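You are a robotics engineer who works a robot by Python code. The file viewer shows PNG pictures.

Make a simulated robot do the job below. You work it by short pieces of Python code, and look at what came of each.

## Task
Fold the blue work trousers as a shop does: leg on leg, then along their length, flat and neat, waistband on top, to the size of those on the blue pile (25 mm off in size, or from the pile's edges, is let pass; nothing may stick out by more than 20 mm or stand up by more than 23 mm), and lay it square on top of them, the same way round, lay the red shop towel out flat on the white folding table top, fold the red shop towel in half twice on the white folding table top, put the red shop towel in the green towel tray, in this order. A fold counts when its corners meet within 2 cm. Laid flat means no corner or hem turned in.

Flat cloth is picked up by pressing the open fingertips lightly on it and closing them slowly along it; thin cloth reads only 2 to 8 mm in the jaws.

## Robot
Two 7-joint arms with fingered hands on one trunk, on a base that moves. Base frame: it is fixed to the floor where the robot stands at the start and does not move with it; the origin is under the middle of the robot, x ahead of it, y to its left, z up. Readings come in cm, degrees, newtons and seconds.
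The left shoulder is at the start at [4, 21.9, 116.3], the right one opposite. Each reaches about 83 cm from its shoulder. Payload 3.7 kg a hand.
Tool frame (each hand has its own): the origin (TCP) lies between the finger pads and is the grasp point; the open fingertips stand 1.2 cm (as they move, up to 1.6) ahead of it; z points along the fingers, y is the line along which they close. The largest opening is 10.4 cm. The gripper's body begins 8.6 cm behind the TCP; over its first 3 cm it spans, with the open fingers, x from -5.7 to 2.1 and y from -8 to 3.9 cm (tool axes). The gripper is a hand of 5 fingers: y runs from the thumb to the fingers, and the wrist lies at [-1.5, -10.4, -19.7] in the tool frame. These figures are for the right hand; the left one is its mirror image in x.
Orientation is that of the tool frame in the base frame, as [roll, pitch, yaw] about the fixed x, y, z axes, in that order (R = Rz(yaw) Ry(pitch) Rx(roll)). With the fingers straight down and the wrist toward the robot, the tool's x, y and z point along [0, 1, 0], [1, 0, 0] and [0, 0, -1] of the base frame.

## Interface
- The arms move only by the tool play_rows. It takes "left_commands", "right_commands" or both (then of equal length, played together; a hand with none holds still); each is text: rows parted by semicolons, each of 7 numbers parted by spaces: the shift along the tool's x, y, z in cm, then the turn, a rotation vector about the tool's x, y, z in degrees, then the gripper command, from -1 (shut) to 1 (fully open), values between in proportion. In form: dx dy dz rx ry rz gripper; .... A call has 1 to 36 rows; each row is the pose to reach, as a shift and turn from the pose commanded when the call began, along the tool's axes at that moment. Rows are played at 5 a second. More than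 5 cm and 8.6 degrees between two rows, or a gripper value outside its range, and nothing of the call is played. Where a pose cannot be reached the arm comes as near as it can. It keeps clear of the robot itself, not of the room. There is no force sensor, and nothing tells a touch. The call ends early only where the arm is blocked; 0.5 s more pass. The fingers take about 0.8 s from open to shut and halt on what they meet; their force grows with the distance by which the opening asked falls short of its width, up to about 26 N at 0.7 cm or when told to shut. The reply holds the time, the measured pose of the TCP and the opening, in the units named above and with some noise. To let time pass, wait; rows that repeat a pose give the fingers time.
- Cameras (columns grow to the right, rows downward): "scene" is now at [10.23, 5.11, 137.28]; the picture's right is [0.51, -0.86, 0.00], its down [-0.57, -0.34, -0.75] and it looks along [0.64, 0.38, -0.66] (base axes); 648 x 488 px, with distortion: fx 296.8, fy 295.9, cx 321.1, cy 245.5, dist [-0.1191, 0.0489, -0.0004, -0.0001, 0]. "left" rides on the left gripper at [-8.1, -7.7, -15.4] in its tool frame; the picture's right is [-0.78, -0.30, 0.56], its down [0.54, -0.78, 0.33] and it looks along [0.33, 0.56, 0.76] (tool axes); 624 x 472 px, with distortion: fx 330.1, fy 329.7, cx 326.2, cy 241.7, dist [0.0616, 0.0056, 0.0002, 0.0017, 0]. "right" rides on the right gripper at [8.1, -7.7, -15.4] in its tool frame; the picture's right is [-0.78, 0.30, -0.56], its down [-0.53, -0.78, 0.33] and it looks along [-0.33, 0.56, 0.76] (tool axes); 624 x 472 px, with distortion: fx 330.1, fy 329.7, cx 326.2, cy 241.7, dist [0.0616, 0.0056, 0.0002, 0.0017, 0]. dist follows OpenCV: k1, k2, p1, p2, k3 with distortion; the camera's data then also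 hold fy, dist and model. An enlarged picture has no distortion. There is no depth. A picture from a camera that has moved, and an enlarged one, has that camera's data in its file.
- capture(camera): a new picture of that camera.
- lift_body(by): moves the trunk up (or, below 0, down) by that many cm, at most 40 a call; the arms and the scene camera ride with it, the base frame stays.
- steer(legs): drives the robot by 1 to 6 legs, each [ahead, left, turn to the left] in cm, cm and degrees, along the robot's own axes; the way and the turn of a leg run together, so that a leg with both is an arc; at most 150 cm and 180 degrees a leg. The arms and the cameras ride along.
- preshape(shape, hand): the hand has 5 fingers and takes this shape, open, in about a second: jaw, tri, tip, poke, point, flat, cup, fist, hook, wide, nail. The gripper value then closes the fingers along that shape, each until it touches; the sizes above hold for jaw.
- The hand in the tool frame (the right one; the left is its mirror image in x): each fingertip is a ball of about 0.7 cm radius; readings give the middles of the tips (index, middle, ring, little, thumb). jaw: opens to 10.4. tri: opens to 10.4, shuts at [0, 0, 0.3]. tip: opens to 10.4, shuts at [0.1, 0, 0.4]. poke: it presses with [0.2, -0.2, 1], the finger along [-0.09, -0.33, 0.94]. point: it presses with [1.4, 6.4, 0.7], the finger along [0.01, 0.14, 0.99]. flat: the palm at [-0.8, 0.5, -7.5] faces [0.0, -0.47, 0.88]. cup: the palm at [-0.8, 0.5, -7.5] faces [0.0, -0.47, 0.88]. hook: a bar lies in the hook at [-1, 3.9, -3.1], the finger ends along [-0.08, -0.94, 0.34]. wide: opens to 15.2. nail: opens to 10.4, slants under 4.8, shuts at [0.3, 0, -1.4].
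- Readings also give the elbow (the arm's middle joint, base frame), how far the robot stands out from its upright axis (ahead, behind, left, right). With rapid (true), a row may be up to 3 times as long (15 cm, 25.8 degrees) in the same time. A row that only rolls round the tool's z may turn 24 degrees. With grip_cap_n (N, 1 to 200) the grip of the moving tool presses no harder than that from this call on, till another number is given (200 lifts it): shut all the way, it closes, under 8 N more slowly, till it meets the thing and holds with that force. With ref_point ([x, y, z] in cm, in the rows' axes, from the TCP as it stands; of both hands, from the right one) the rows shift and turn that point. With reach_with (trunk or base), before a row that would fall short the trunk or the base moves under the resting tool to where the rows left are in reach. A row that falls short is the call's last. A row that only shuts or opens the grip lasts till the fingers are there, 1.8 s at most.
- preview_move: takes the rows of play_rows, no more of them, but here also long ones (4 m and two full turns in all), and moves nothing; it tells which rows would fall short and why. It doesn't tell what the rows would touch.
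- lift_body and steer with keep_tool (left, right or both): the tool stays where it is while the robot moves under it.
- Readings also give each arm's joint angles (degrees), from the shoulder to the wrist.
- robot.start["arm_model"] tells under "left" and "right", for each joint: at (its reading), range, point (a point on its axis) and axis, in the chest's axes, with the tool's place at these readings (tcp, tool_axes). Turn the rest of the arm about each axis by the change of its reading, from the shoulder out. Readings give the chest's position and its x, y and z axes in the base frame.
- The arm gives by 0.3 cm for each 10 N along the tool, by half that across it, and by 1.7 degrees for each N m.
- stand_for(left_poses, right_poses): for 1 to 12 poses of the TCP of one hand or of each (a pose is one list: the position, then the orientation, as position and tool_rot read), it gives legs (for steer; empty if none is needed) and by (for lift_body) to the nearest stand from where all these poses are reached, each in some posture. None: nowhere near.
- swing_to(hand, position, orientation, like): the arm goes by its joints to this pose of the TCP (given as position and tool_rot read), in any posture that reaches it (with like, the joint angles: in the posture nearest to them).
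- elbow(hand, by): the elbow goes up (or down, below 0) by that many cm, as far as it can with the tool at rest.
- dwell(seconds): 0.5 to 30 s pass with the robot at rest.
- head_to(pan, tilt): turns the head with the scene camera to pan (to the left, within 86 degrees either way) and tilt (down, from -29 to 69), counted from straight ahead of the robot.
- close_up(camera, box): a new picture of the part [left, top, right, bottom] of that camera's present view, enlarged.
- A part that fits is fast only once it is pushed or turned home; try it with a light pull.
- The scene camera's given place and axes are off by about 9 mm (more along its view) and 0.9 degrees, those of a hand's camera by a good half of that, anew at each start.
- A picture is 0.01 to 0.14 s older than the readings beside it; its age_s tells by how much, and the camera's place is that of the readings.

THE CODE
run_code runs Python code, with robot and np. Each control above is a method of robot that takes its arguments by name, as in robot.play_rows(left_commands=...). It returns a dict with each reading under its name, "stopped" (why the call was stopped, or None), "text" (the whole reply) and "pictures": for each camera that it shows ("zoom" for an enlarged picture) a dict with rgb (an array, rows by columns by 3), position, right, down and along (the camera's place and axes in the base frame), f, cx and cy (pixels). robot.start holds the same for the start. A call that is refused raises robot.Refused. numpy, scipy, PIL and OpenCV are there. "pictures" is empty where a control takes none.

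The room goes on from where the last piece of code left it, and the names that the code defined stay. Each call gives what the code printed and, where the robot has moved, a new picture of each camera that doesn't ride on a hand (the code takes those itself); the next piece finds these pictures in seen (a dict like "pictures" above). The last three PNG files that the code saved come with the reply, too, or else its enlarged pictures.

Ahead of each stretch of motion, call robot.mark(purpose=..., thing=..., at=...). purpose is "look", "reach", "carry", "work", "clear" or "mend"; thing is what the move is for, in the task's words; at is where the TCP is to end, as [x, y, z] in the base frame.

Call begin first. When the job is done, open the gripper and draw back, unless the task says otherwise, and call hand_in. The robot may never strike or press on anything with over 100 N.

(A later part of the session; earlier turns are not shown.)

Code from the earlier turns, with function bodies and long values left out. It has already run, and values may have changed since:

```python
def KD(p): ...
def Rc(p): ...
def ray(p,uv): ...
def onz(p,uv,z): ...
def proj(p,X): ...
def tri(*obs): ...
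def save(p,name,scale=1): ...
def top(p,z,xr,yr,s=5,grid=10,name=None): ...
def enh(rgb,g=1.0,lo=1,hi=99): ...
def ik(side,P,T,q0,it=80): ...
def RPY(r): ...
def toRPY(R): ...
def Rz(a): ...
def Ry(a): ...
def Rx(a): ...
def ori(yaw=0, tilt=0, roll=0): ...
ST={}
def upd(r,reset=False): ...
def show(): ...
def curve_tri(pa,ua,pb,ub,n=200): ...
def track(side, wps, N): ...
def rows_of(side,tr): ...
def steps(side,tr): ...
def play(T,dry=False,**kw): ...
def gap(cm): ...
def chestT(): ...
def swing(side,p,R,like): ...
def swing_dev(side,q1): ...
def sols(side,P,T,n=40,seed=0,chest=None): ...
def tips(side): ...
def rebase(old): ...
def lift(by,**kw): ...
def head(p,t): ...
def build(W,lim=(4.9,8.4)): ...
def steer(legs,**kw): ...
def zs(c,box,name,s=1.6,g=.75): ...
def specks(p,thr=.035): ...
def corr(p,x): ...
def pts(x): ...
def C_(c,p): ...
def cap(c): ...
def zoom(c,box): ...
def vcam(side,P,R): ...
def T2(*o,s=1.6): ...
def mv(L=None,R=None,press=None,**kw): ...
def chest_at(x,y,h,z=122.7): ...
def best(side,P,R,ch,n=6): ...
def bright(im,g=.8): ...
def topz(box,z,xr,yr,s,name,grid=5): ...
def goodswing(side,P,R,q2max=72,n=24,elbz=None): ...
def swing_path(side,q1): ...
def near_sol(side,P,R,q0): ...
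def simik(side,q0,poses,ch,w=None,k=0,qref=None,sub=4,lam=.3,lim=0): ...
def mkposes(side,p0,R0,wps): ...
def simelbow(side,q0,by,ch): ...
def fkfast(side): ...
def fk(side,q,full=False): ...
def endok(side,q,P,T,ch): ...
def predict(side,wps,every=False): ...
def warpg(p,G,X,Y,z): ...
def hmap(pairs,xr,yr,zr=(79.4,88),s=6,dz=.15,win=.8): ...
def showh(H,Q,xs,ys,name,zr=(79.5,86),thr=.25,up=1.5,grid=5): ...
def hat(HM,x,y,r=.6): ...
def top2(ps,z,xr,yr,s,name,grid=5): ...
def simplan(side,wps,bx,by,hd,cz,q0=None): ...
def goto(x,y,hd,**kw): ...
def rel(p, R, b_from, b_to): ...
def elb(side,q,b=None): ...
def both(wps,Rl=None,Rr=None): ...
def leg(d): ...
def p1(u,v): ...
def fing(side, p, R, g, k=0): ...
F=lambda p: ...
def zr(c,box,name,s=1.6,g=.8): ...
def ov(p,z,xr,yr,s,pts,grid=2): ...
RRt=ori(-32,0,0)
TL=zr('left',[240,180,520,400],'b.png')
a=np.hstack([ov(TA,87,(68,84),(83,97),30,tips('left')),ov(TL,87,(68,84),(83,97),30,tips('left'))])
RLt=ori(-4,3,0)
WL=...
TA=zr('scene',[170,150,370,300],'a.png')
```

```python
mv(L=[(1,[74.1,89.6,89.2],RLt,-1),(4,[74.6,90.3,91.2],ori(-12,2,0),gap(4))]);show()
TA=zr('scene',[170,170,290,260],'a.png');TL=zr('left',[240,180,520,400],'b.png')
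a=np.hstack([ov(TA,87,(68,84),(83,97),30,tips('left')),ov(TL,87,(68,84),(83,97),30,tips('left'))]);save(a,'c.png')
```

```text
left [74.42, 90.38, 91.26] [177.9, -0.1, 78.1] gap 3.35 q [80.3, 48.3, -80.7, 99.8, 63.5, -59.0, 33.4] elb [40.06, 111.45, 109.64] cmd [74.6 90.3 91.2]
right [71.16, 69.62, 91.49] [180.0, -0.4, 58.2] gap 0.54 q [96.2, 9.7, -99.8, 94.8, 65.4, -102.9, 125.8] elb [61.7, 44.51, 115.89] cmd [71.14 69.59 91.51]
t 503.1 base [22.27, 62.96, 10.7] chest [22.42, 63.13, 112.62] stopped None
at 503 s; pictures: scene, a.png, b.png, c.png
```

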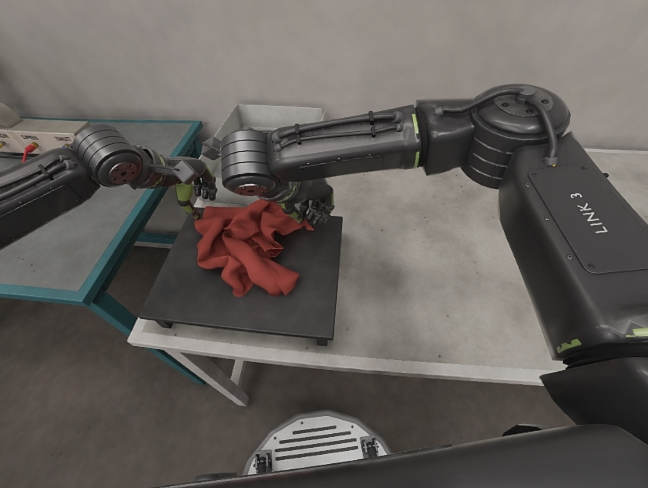

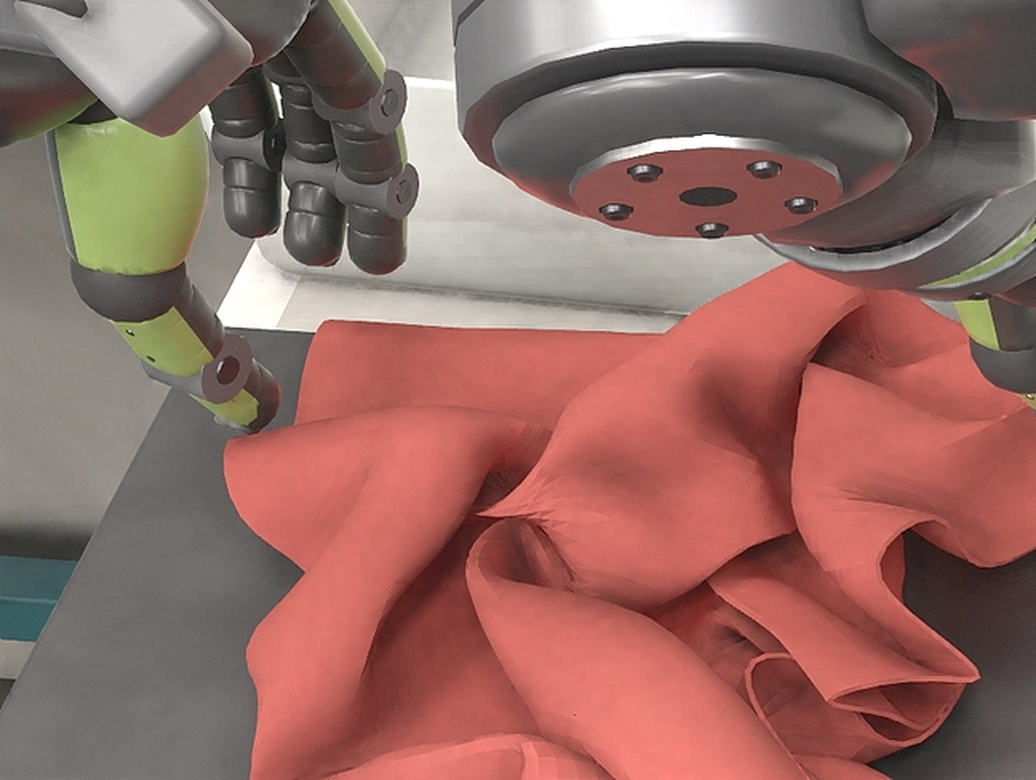

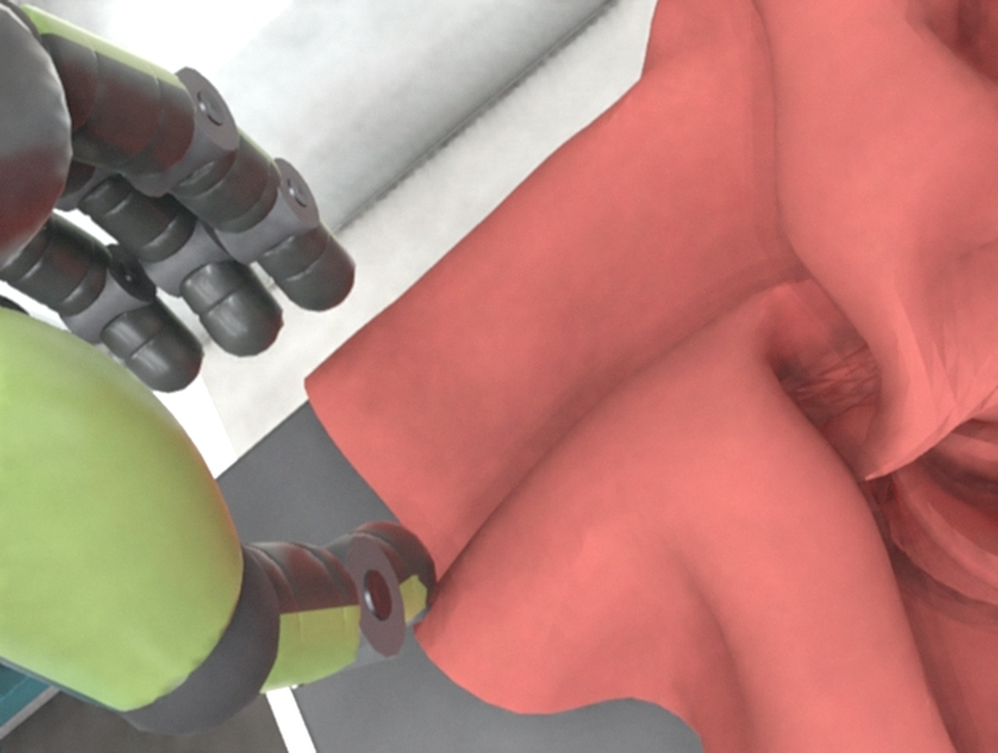

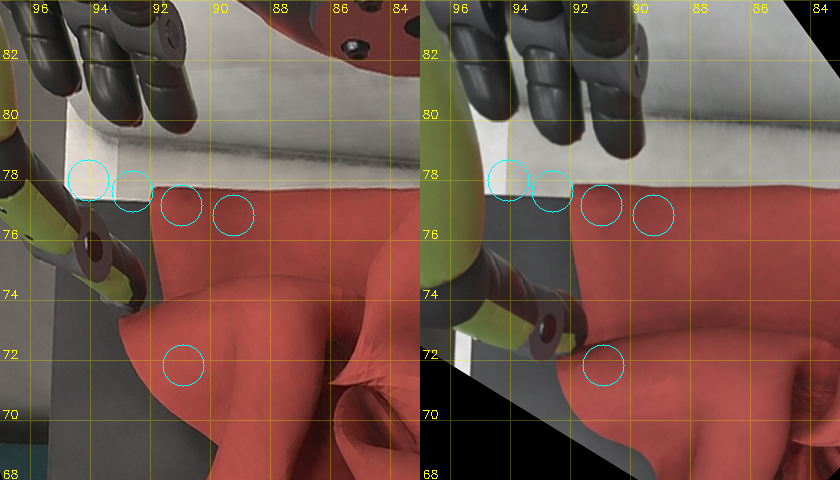

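```python
RLt=ori(-4,0,0)
WL=[(3,[75.7,89.8,90],RLt,gap(1)),(5,[75.6,89.8,88.0],RLt,gap(1)),(11,[70.8,89.8,88.0],RLt,gap(1)),(13,[71.2,89.8,90.3],RLt,gap(1.5)),(16,[74.2,89.8,90.8],RLt,gap(3.6))]
mv(L=WL);show()
TA=zr('scene',[170,170,290,260],'a.png');TL=zr('left',[240,180,520,400],'b.png')
a=np.hstack([ov(TA,87,(66,82),(83,97),30,tips('left')),ov(TL,87,(66,82),(83,97),30,tips('left'))]);save(a,'c.png')
```

```text
left [74.16, 89.7, 90.76] [-179.9, 0.1, 85.9] gap 3.57 q [81.5, 45.9, -81.7, 100.6, 59.7, -65.2, 44.3] elb [40.87, 110.71, 109.27] cmd [74.2 89.8 90.8]
right [71.16, 69.61, 91.49] [180.0, -0.2, 58.0] gap 0.54 q [96.5, 9.7, -99.5, 94.9, 65.7, -103.2, 125.6] elb [61.56, 44.34, 115.55] cmd [71.16 69.62 91.49]
t 506.8 base [22.27, 62.96, 10.7] chest [22.46, 63.19, 112.27] stopped None
at 508 s; pictures: scene, a.png, b.png, c.png
```

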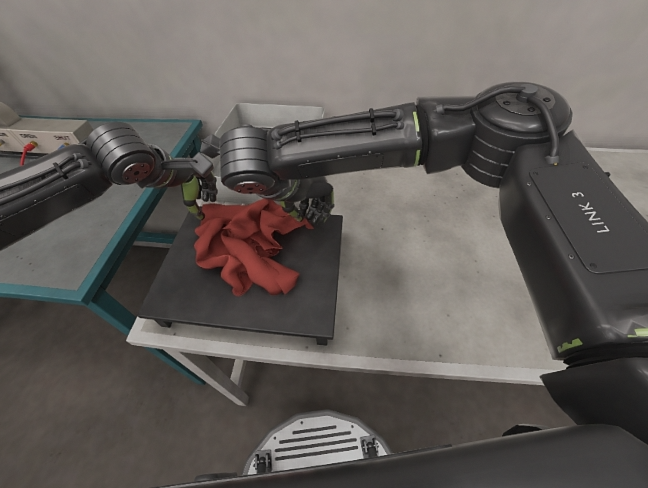

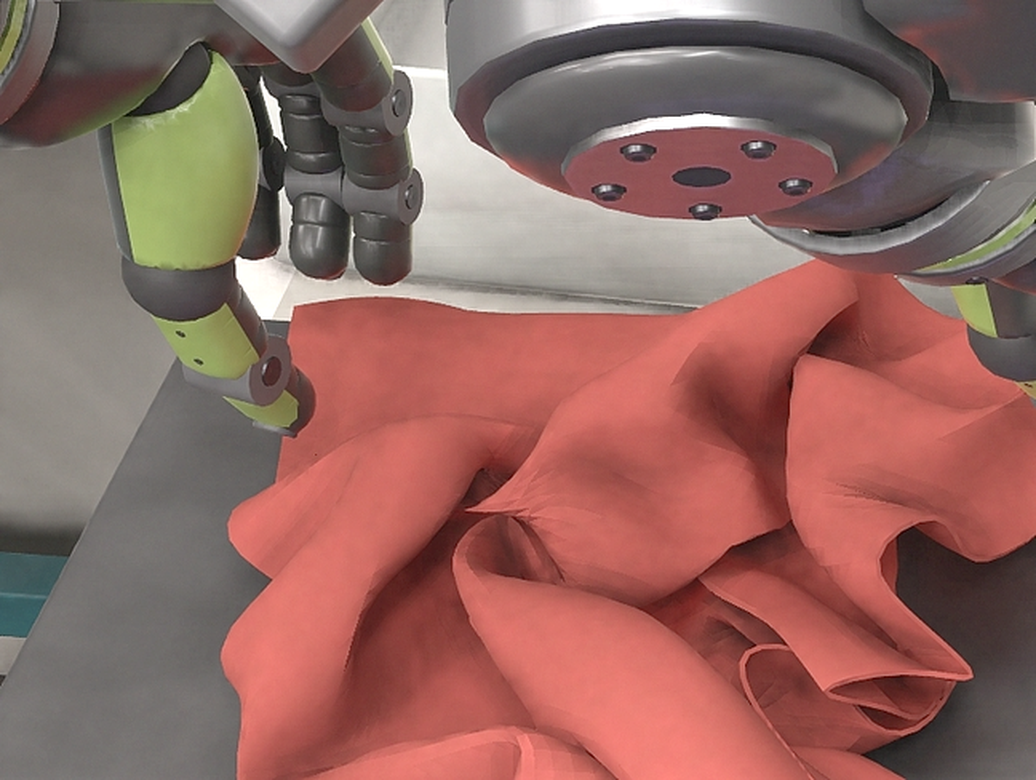

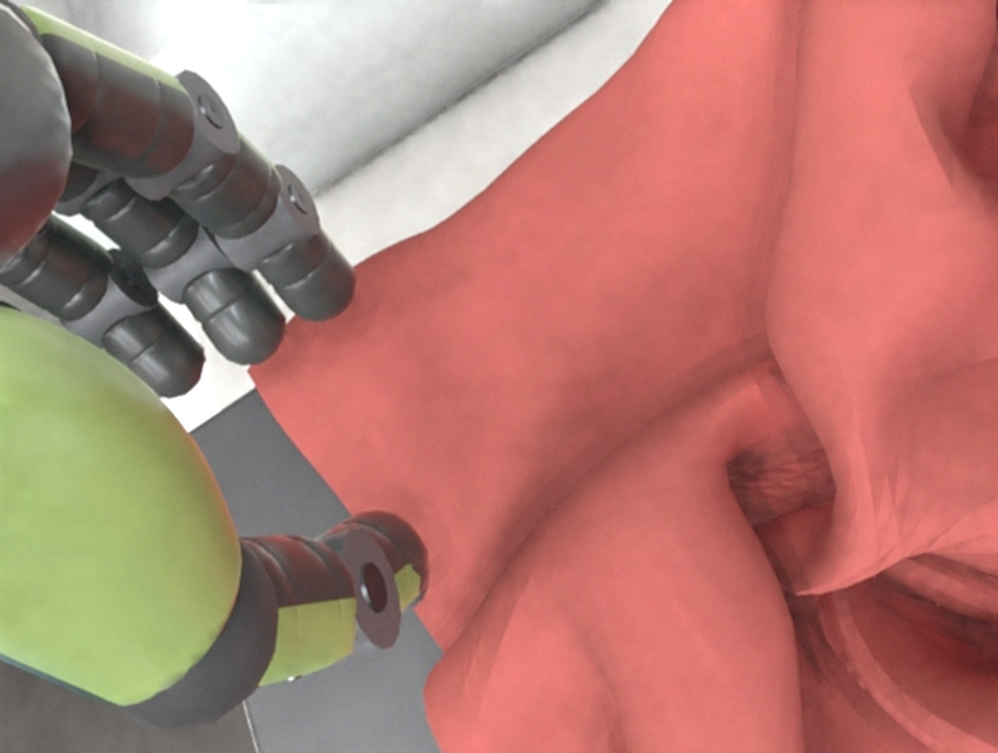

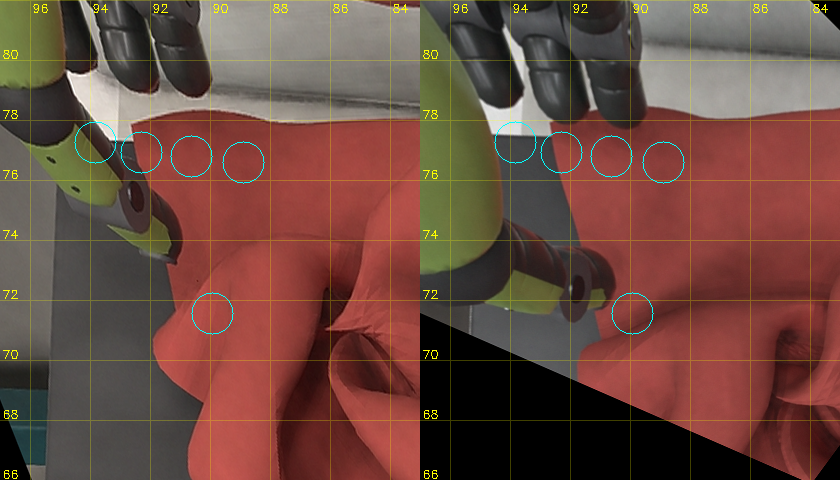

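```python
RLt=ori(-4,-2.5,0)
WL=[(3,[74.4,89.9,87.75],RLt,gap(3.4)),(4,[74.4,89.9,87.75],RLt,gap(3.4)),(8,[74.4,89.9,87.75],RLt,gap(1.3))]
mv(L=WL,press=True);show();print(tips('left').round(2),ST['left_fingertips'])
TA=zr('scene',[170,170,290,260],'a.png');zr('left',[240,210,440,360],'b.png');
```

```text
left [74.53, 89.81, 88.25] [-178.0, -0.1, 85.9] gap 1.22 q [79.2, 44.2, -82.5, 97.2, 59.2, -64.0, 42.9] elb [41.4, 109.9, 108.12] cmd [74.4  89.9  87.75]
right [71.12, 69.61, 91.52] [180.0, -0.4, 58.1] gap 0.54 q [96.5, 9.7, -99.5, 94.8, 65.7, -103.2, 125.6] elb [61.59, 44.4, 115.61] cmd [71.16 69.61 91.49]
t 513.8 base [22.27, 62.96, 10.7] chest [22.41, 63.12, 112.43] stopped None
[[75.39 89.14 88.1 ]
 [75.65 90.85 87.96]
 [75.95 92.46 88.25]
 [76.32 94.03 89.44]
 [73.68 89.84 88.09]] [[-0.61, 0.91, 0.12], [1.12, 1.05, 0.26], [2.74, 1.23, -0.04], [4.34, 1.44, -1.23], [-0.03, -0.84, 0.19]]
at 515 s; pictures: scene, a.png, b.png
```

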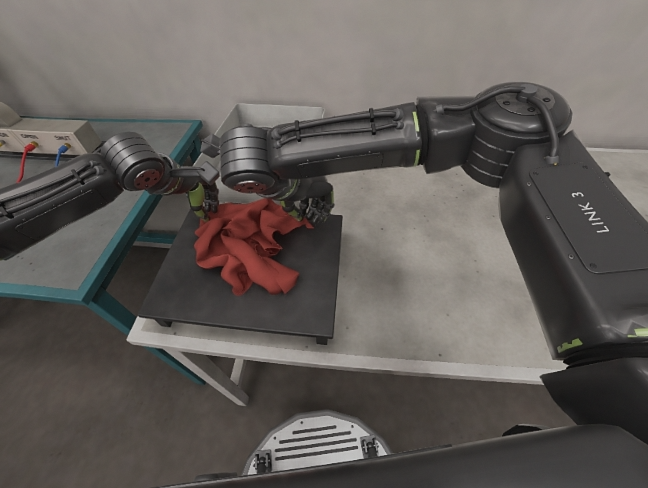

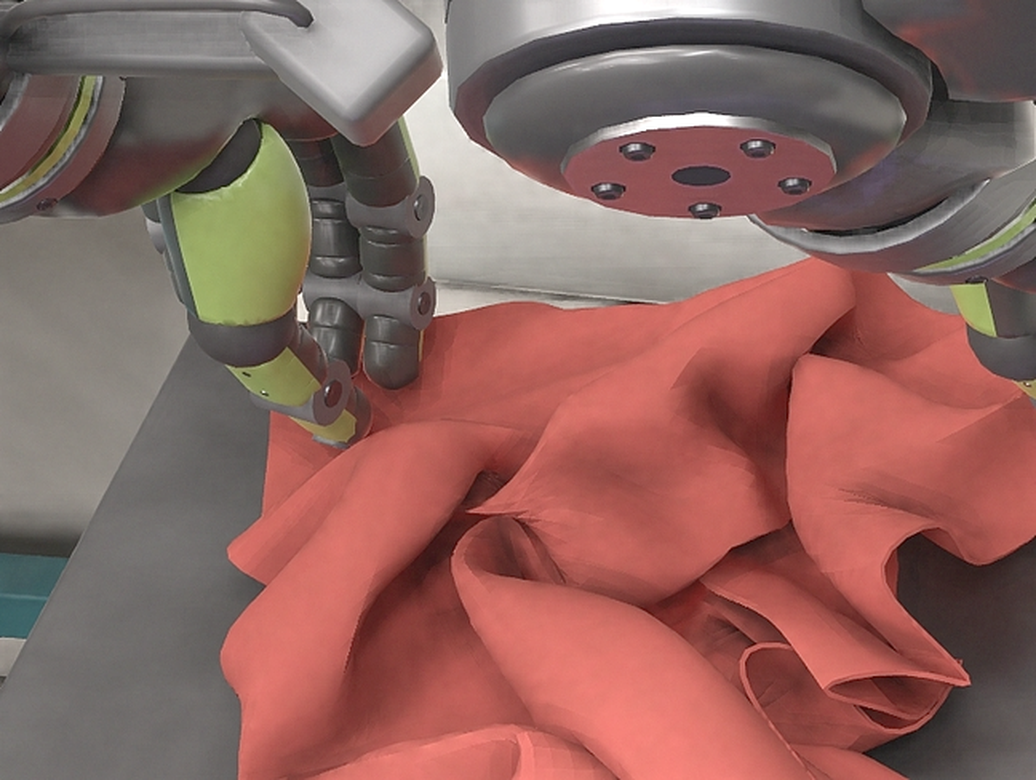

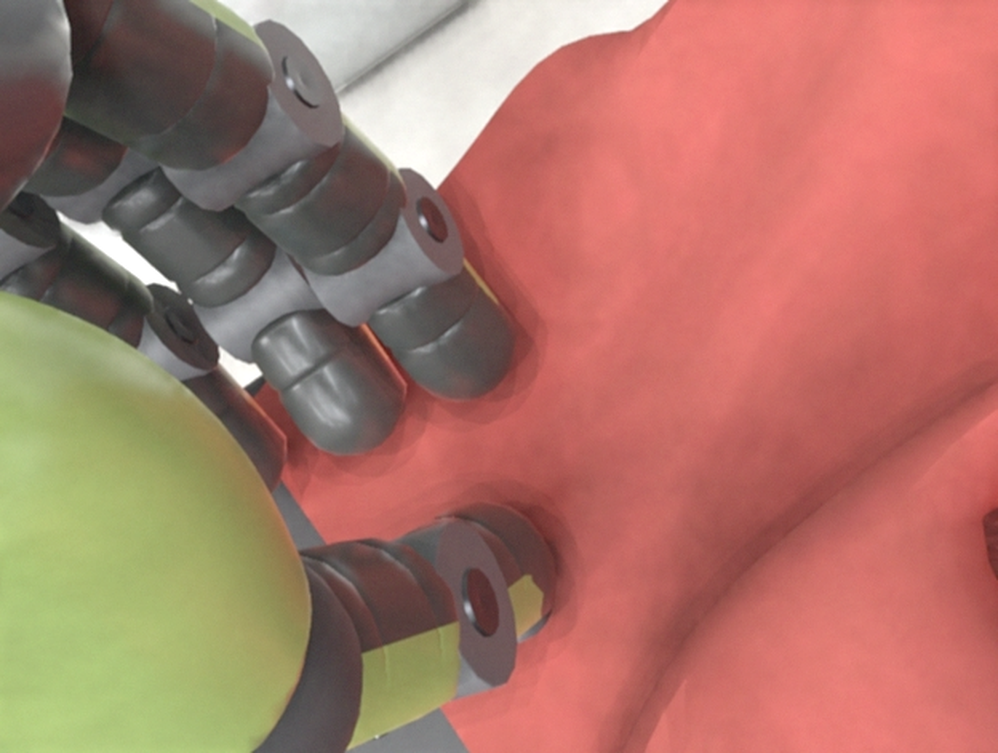

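```python
WL=[(3,[72.2,89.9,87.8],RLt,gap(1.3)),(5,[72.4,89.9,90],RLt,gap(1.6)),(8,[74.0,89.9,90.6],ori(-4,-1,0),gap(3.6))]
mv(L=WL);show()
TA=zr('scene',[170,170,290,260],'a.png');TL=zr('left',[240,180,520,400],'b.png')
a=np.hstack([ov(TA,87,(66,82),(83,97),30,tips('left')),ov(TL,87,(66,82),(83,97),30,tips('left'))]);save(a,'c.png')
```

```text
left [74.1, 89.87, 90.56] [-178.7, -0.3, 86.1] gap 3.42 q [81.4, 45.6, -81.7, 99.7, 60.4, -65.9, 43.5] elb [41.03, 110.44, 108.95] cmd [74.  89.9 90.6]
right [71.17, 69.6, 91.53] [180.0, -0.3, 58.1] gap 0.51 q [96.4, 9.7, -99.6, 94.9, 65.7, -103.1, 125.7] elb [61.55, 44.32, 115.61] cmd [71.12 69.61 91.52]
t 519.6 base [22.27, 62.96, 10.7] chest [22.46, 63.12, 112.57] stopped None
at 521 s; pictures: scene, a.png, b.png, c.png
```

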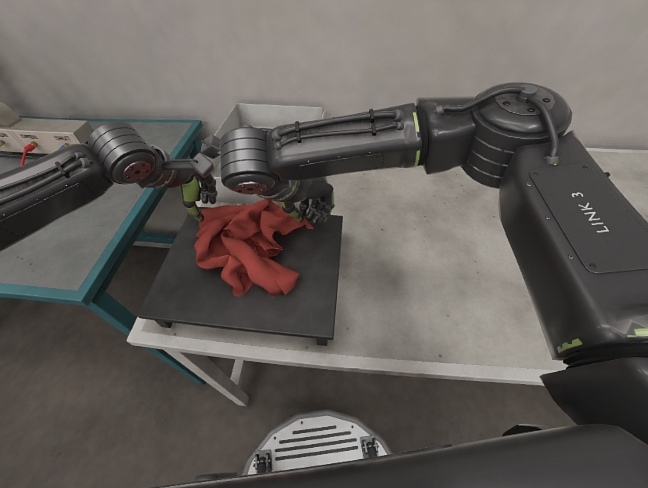

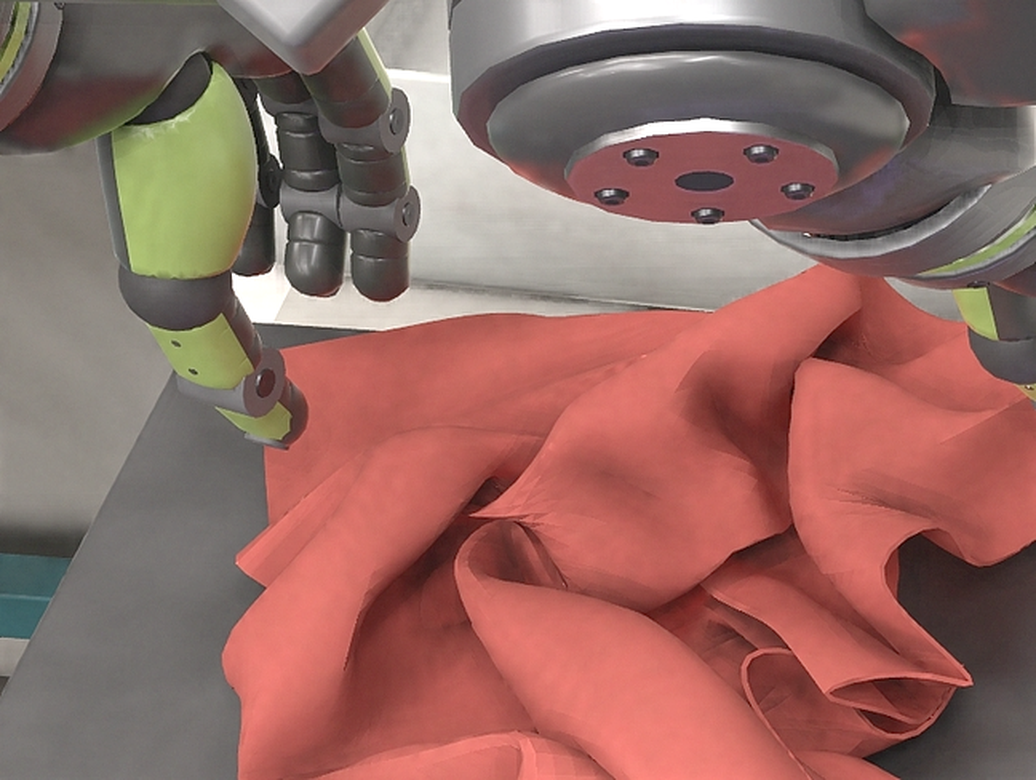

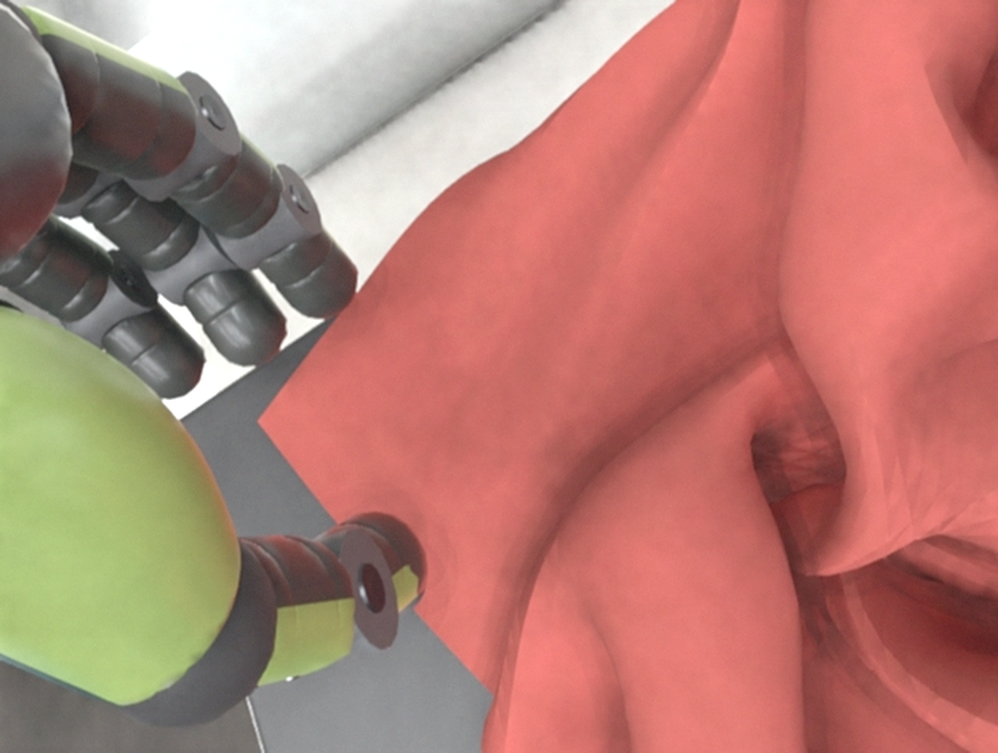

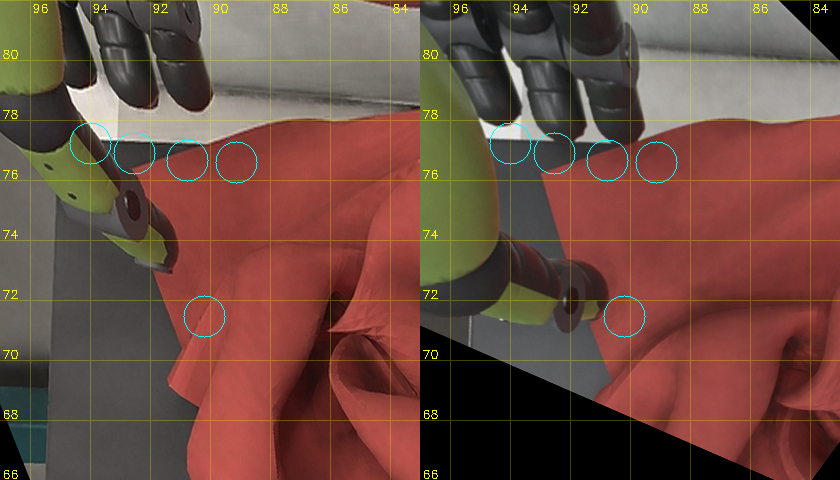

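```python
RLt=ori(8,-2.5,0)
WL=[(3,[75.0,90.1,87.7],RLt,gap(3.6)),(4,[75.0,90.1,87.7],RLt,gap(3.6)),(8,[75.0,90.1,87.7],RLt,gap(1.2))]
mv(L=WL,press=True);show();print(tips('left').round(2),ST['left_fingertips'])
TA=zr('scene',[170,170,290,260],'a.png');zr('left',[240,210,440,360],'b.png');
```

```text
left [75.06, 90.17, 88.1] [-178.3, 0.5, 98.0] gap 1.16 q [78.8, 42.2, -82.4, 97.3, 53.0, -69.7, 57.1] elb [42.3, 109.15, 107.98] cmd [75.  90.1 87.7]
right [71.13, 69.48, 91.72] [179.9, -0.2, 58.1] gap 0.5 q [96.4, 9.7, -99.6, 94.8, 65.6, -103.1, 125.6] elb [61.58, 44.73, 115.99] cmd [71.17 69.6  91.53]
t 527.0 base [22.27, 62.96, 10.7] chest [22.32, 63.07, 112.63] stopped None
[[76.07 89.69 87.72]
 [76.   91.43 87.74]
 [75.98 93.08 87.95]
 [75.93 94.56 89.18]
 [73.85 90.01 87.94]] [[-0.61, 0.94, 0.36], [1.12, 1.12, 0.32], [2.75, 1.32, 0.09], [4.22, 1.44, -1.16], [0.01, -1.22, 0.2]]
at 528 s; pictures: scene, a.png, b.png
```

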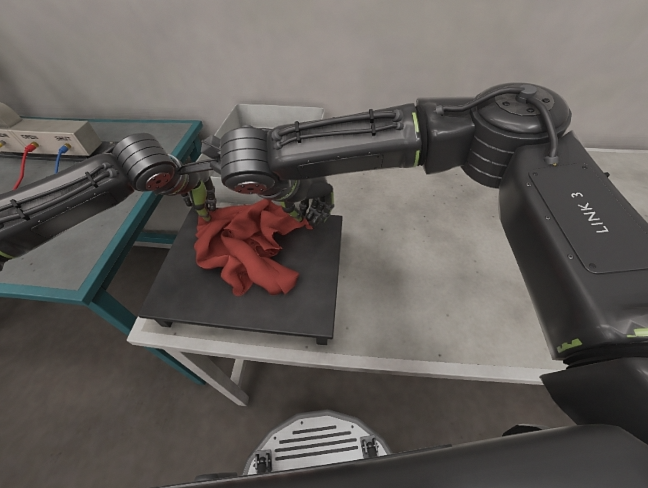

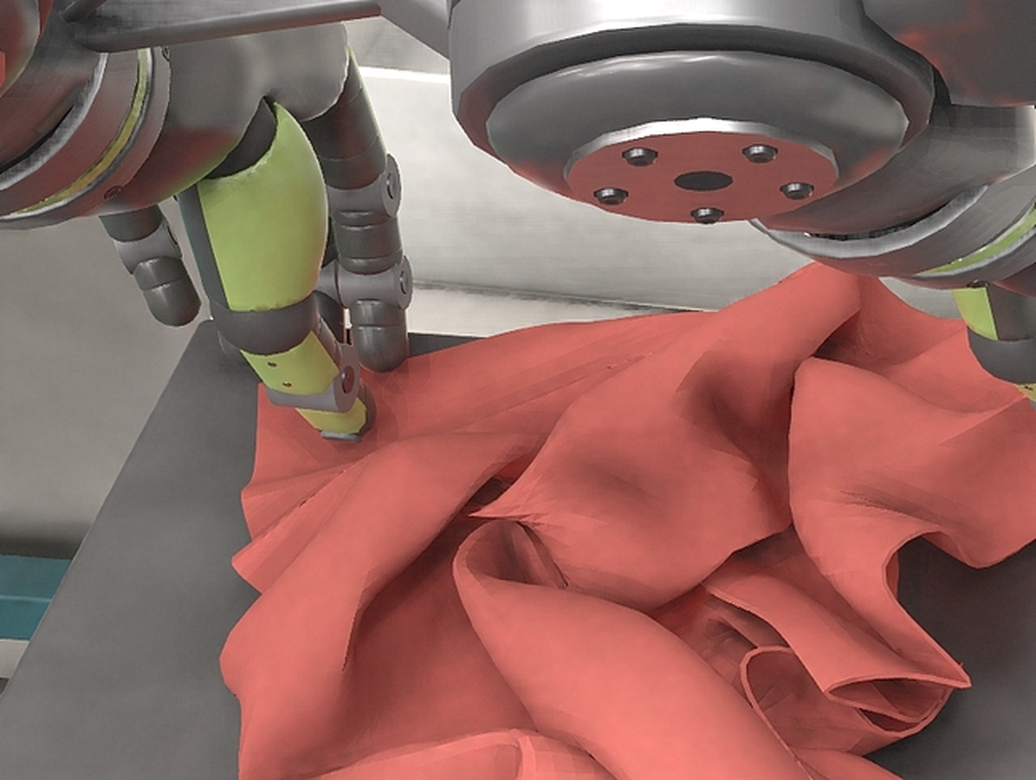

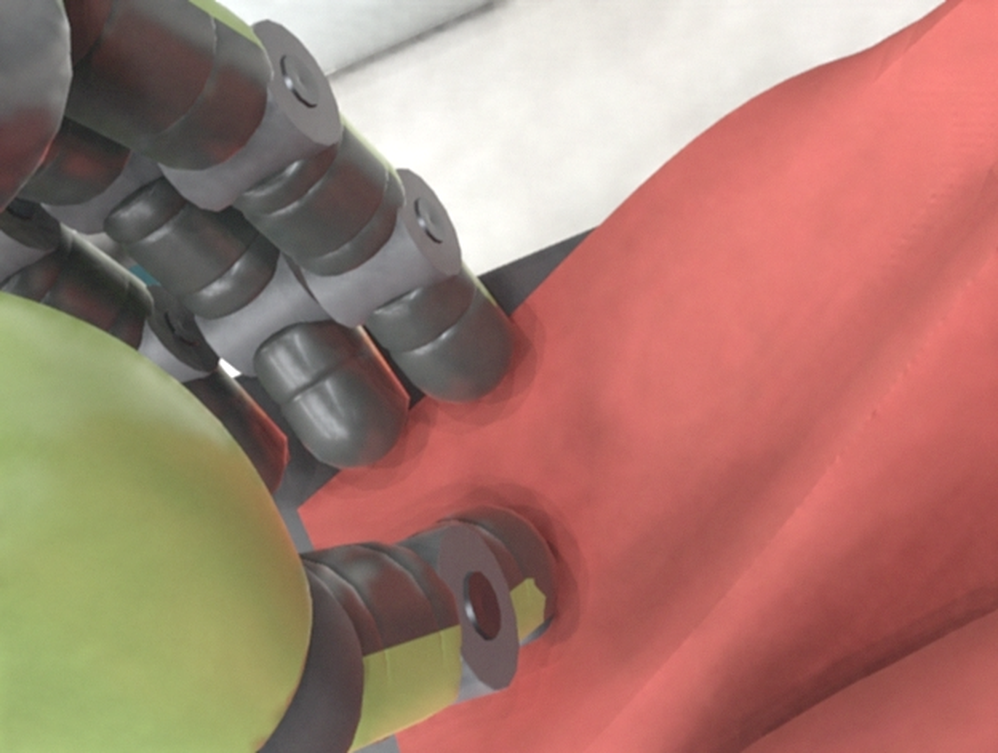

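```python
RLt=ori(8,0,0)
mv(L=[(2,[75.1,90.1,90.5],RLt,gap(1.5)),(5,[73.6,89.8,92],RLt,gap(4.6))]);show()
TA=zr('scene',[170,170,290,260],'a.png');TL=zr('left',[240,180,520,400],'b.png')
a=np.hstack([ov(TA,87.2,(64,80),(83,97),30,tips('left')),ov(TL,87.2,(64,80),(83,97),30,tips('left'))]);save(a,'c.png')
```

```text
left [73.55, 89.91, 92.0] [-179.9, 0.3, 98.2] gap 4.36 q [82.0, 44.7, -81.1, 103.5, 54.1, -73.8, 59.2] elb [41.65, 109.98, 109.59] cmd [73.6 89.8 92. ]
right [71.22, 69.53, 91.56] [-180.0, -0.2, 58.1] gap 0.46 q [96.2, 9.7, -99.7, 94.8, 65.5, -103.0, 125.8] elb [61.64, 44.51, 115.9] cmd [71.13 69.48 91.72]
t 532.3 base [22.27, 62.96, 10.7] chest [22.41, 63.21, 112.64] stopped None
at 533 s; pictures: scene, a.png, b.png, c.png
```

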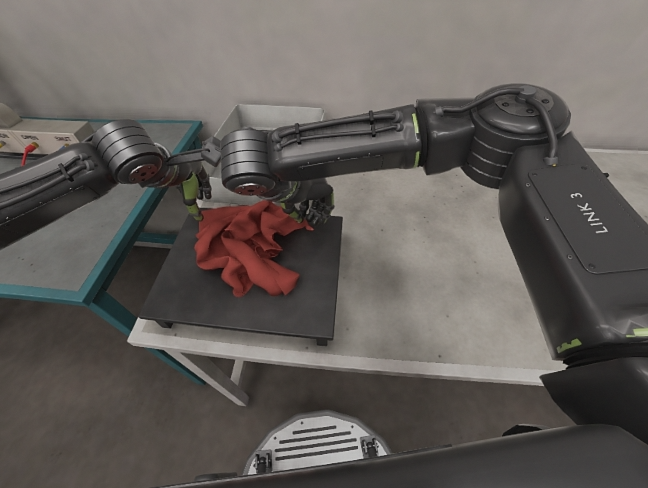

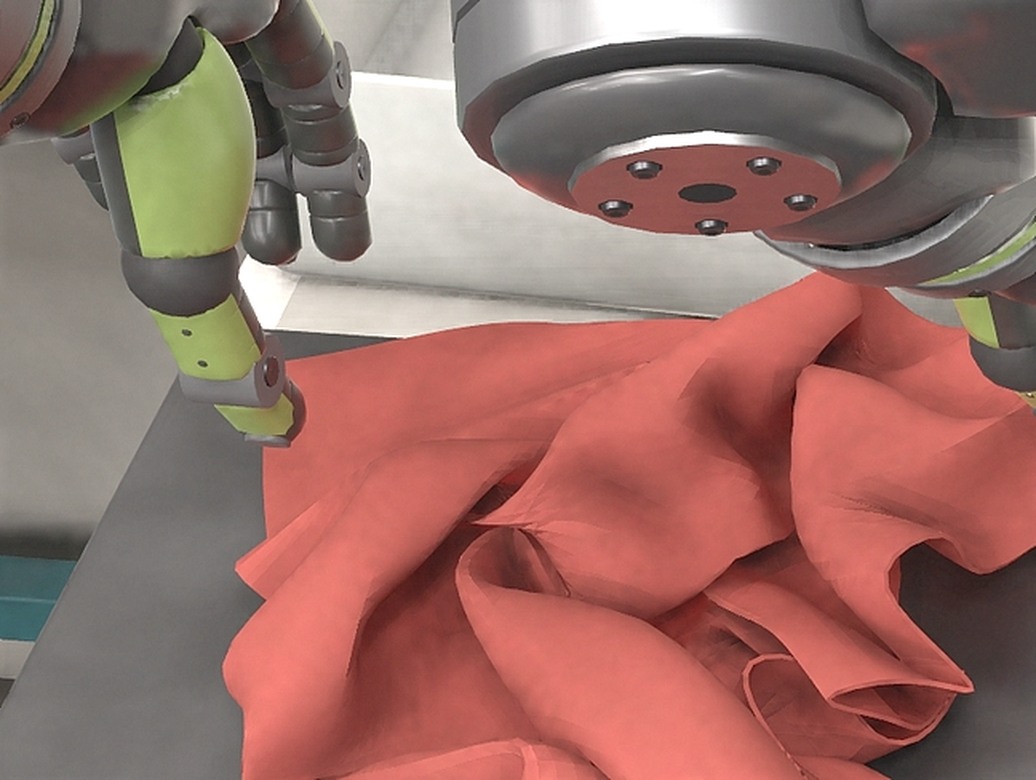

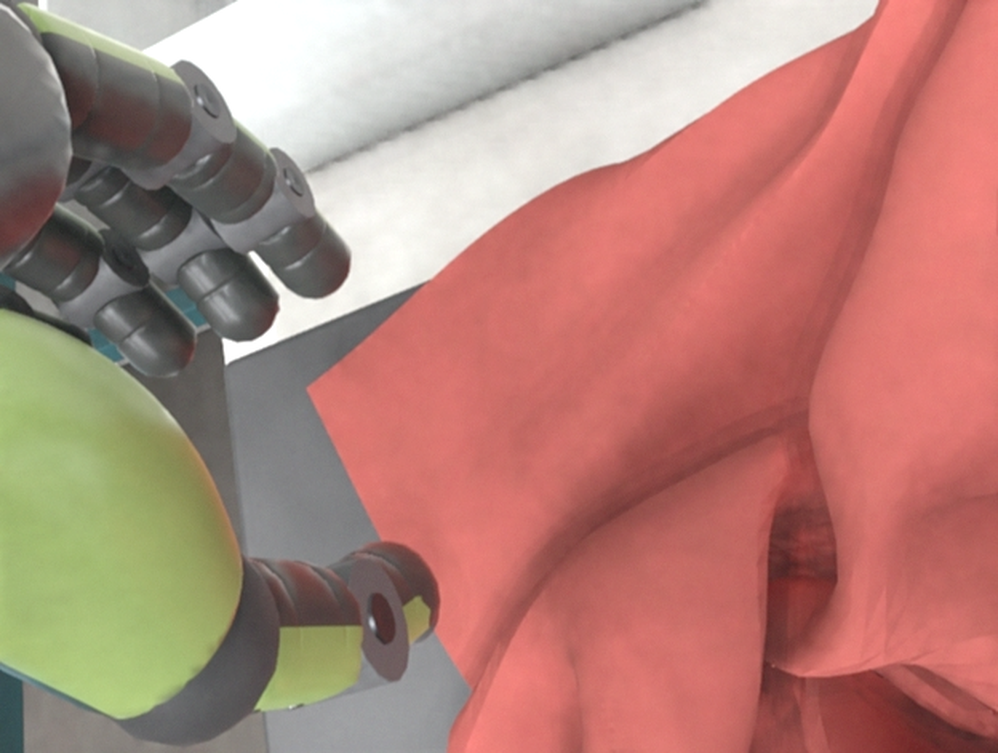

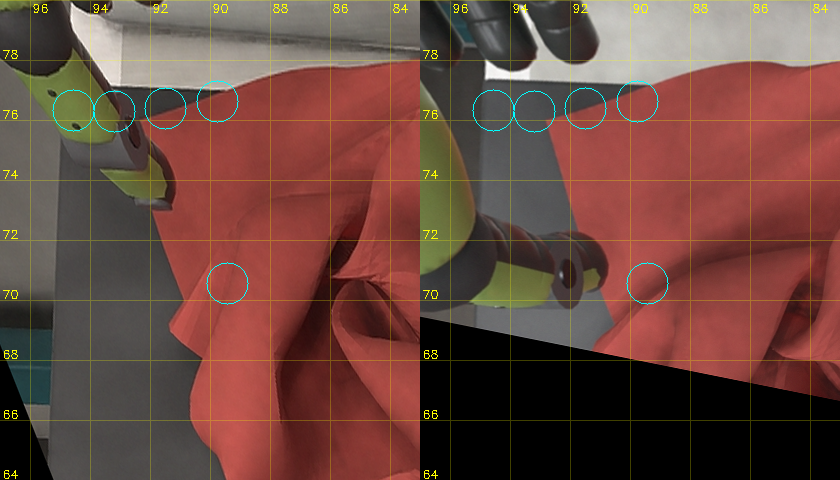

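```python
RLt=ori(8,-.7,0)
WL=[(3,[74.2,90.0,87.6],RLt,gap(5.2)),(4,[74.2,90.0,87.6],RLt,gap(5.2)),(10,[74.2,90.0,87.6],RLt,gap(1.6))]
mv(L=WL,press=True);show();print(tips('left').round(2),ST['left_fingertips'])
TA=zr('scene',[170,170,290,260],'a.png');zr('left',[240,210,440,360],'b.png');
```

```text
left [74.45, 89.96, 88.09] [179.8, 0.1, 97.6] gap 1.3 q [77.6, 43.6, -82.4, 100.6, 49.7, -69.4, 59.2] elb [41.67, 109.48, 107.7] cmd [74.2 90.  87.6]
right [71.18, 69.54, 91.57] [-180.0, -0.2, 58.1] gap 0.45 q [96.2, 9.7, -99.7, 94.8, 65.5, -103.0, 125.7] elb [61.64, 44.51, 115.9] cmd [71.22 69.53 91.56]
t 539.0 base [22.27, 62.96, 10.7] chest [22.41, 63.06, 112.75] stopped None
[[75.57 89.52 87.76]
 [75.36 91.19 87.84]
 [75.21 92.75 88.09]
 [75.16 94.42 89.25]
 [74.22 89.81 88.19]] [[-0.58, 1.05, 0.33], [1.1, 1.06, 0.25], [2.67, 1.12, 0.0], [4.32, 1.3, -1.16], [-0.12, -0.25, -0.1]]
at 540 s; pictures: scene, a.png, b.png
```

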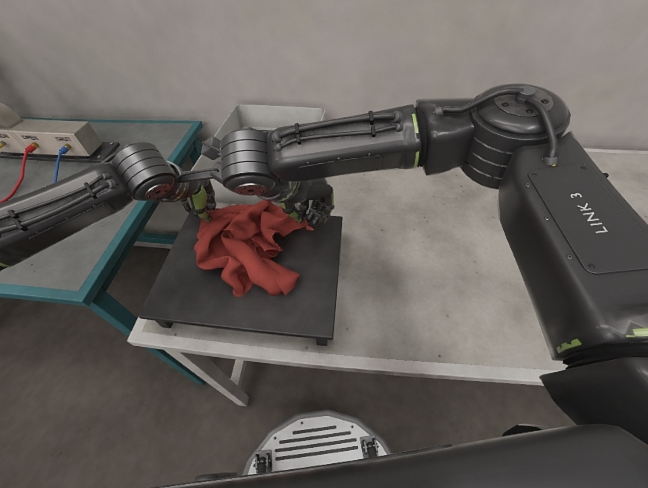

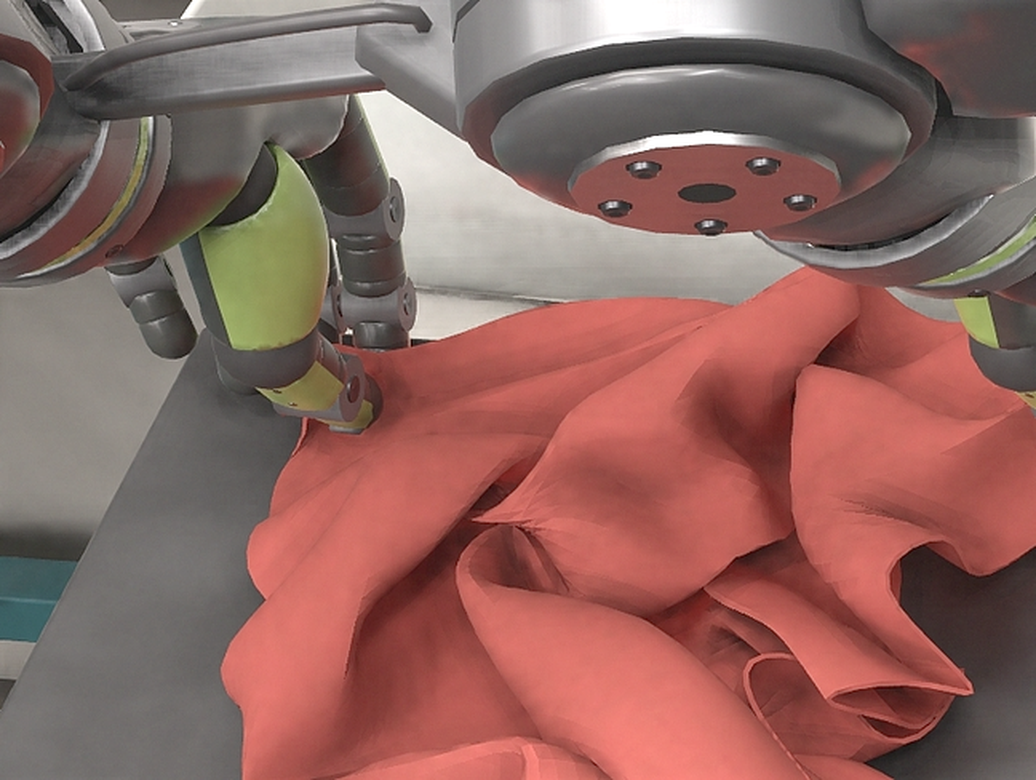

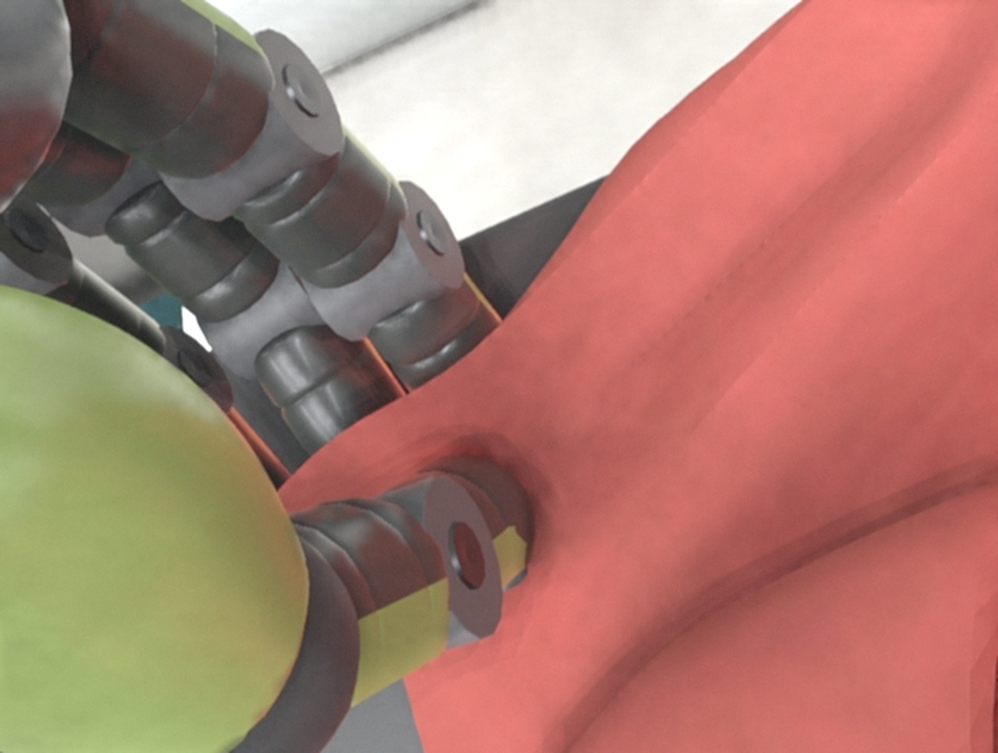

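```python
mv(L=[(3,[74.2,90.0,87.85],RLt,-1),(5,[74.2,90.0,87.9],RLt,-1),(8,[73.8,90,93],ori(3,0,0),-1)]);show();print(ST['left_fingertips'])
TA=zr('scene',[170,150,370,300],'a.png');zr('left',[240,180,520,400],'b.png');
```

```text
left [73.77, 89.97, 92.96] [179.5, -0.1, 92.9] gap 0.17 q [83.5, 45.7, -80.9, 103.2, 57.3, -71.3, 52.8] elb [41.22, 110.44, 110.27] cmd [73.8 90.  93. ]
right [71.25, 69.52, 91.55] [-180.0, -0.2, 58.1] gap 0.45 q [96.4, 9.7, -99.6, 94.8, 65.6, -103.1, 125.7] elb [61.63, 44.42, 115.58] cmd [71.18 69.54 91.57]
t 545.1 base [22.27, 62.96, 10.7] chest [22.48, 63.09, 112.51] stopped None
[[-1.1, 1.06, 0.33], [1.1, 0.57, 0.23], [2.66, 0.27, -0.03], [4.31, 0.6, -1.28], [-0.21, -0.09, -0.02]]
at 546 s; pictures: scene, a.png, b.png
```

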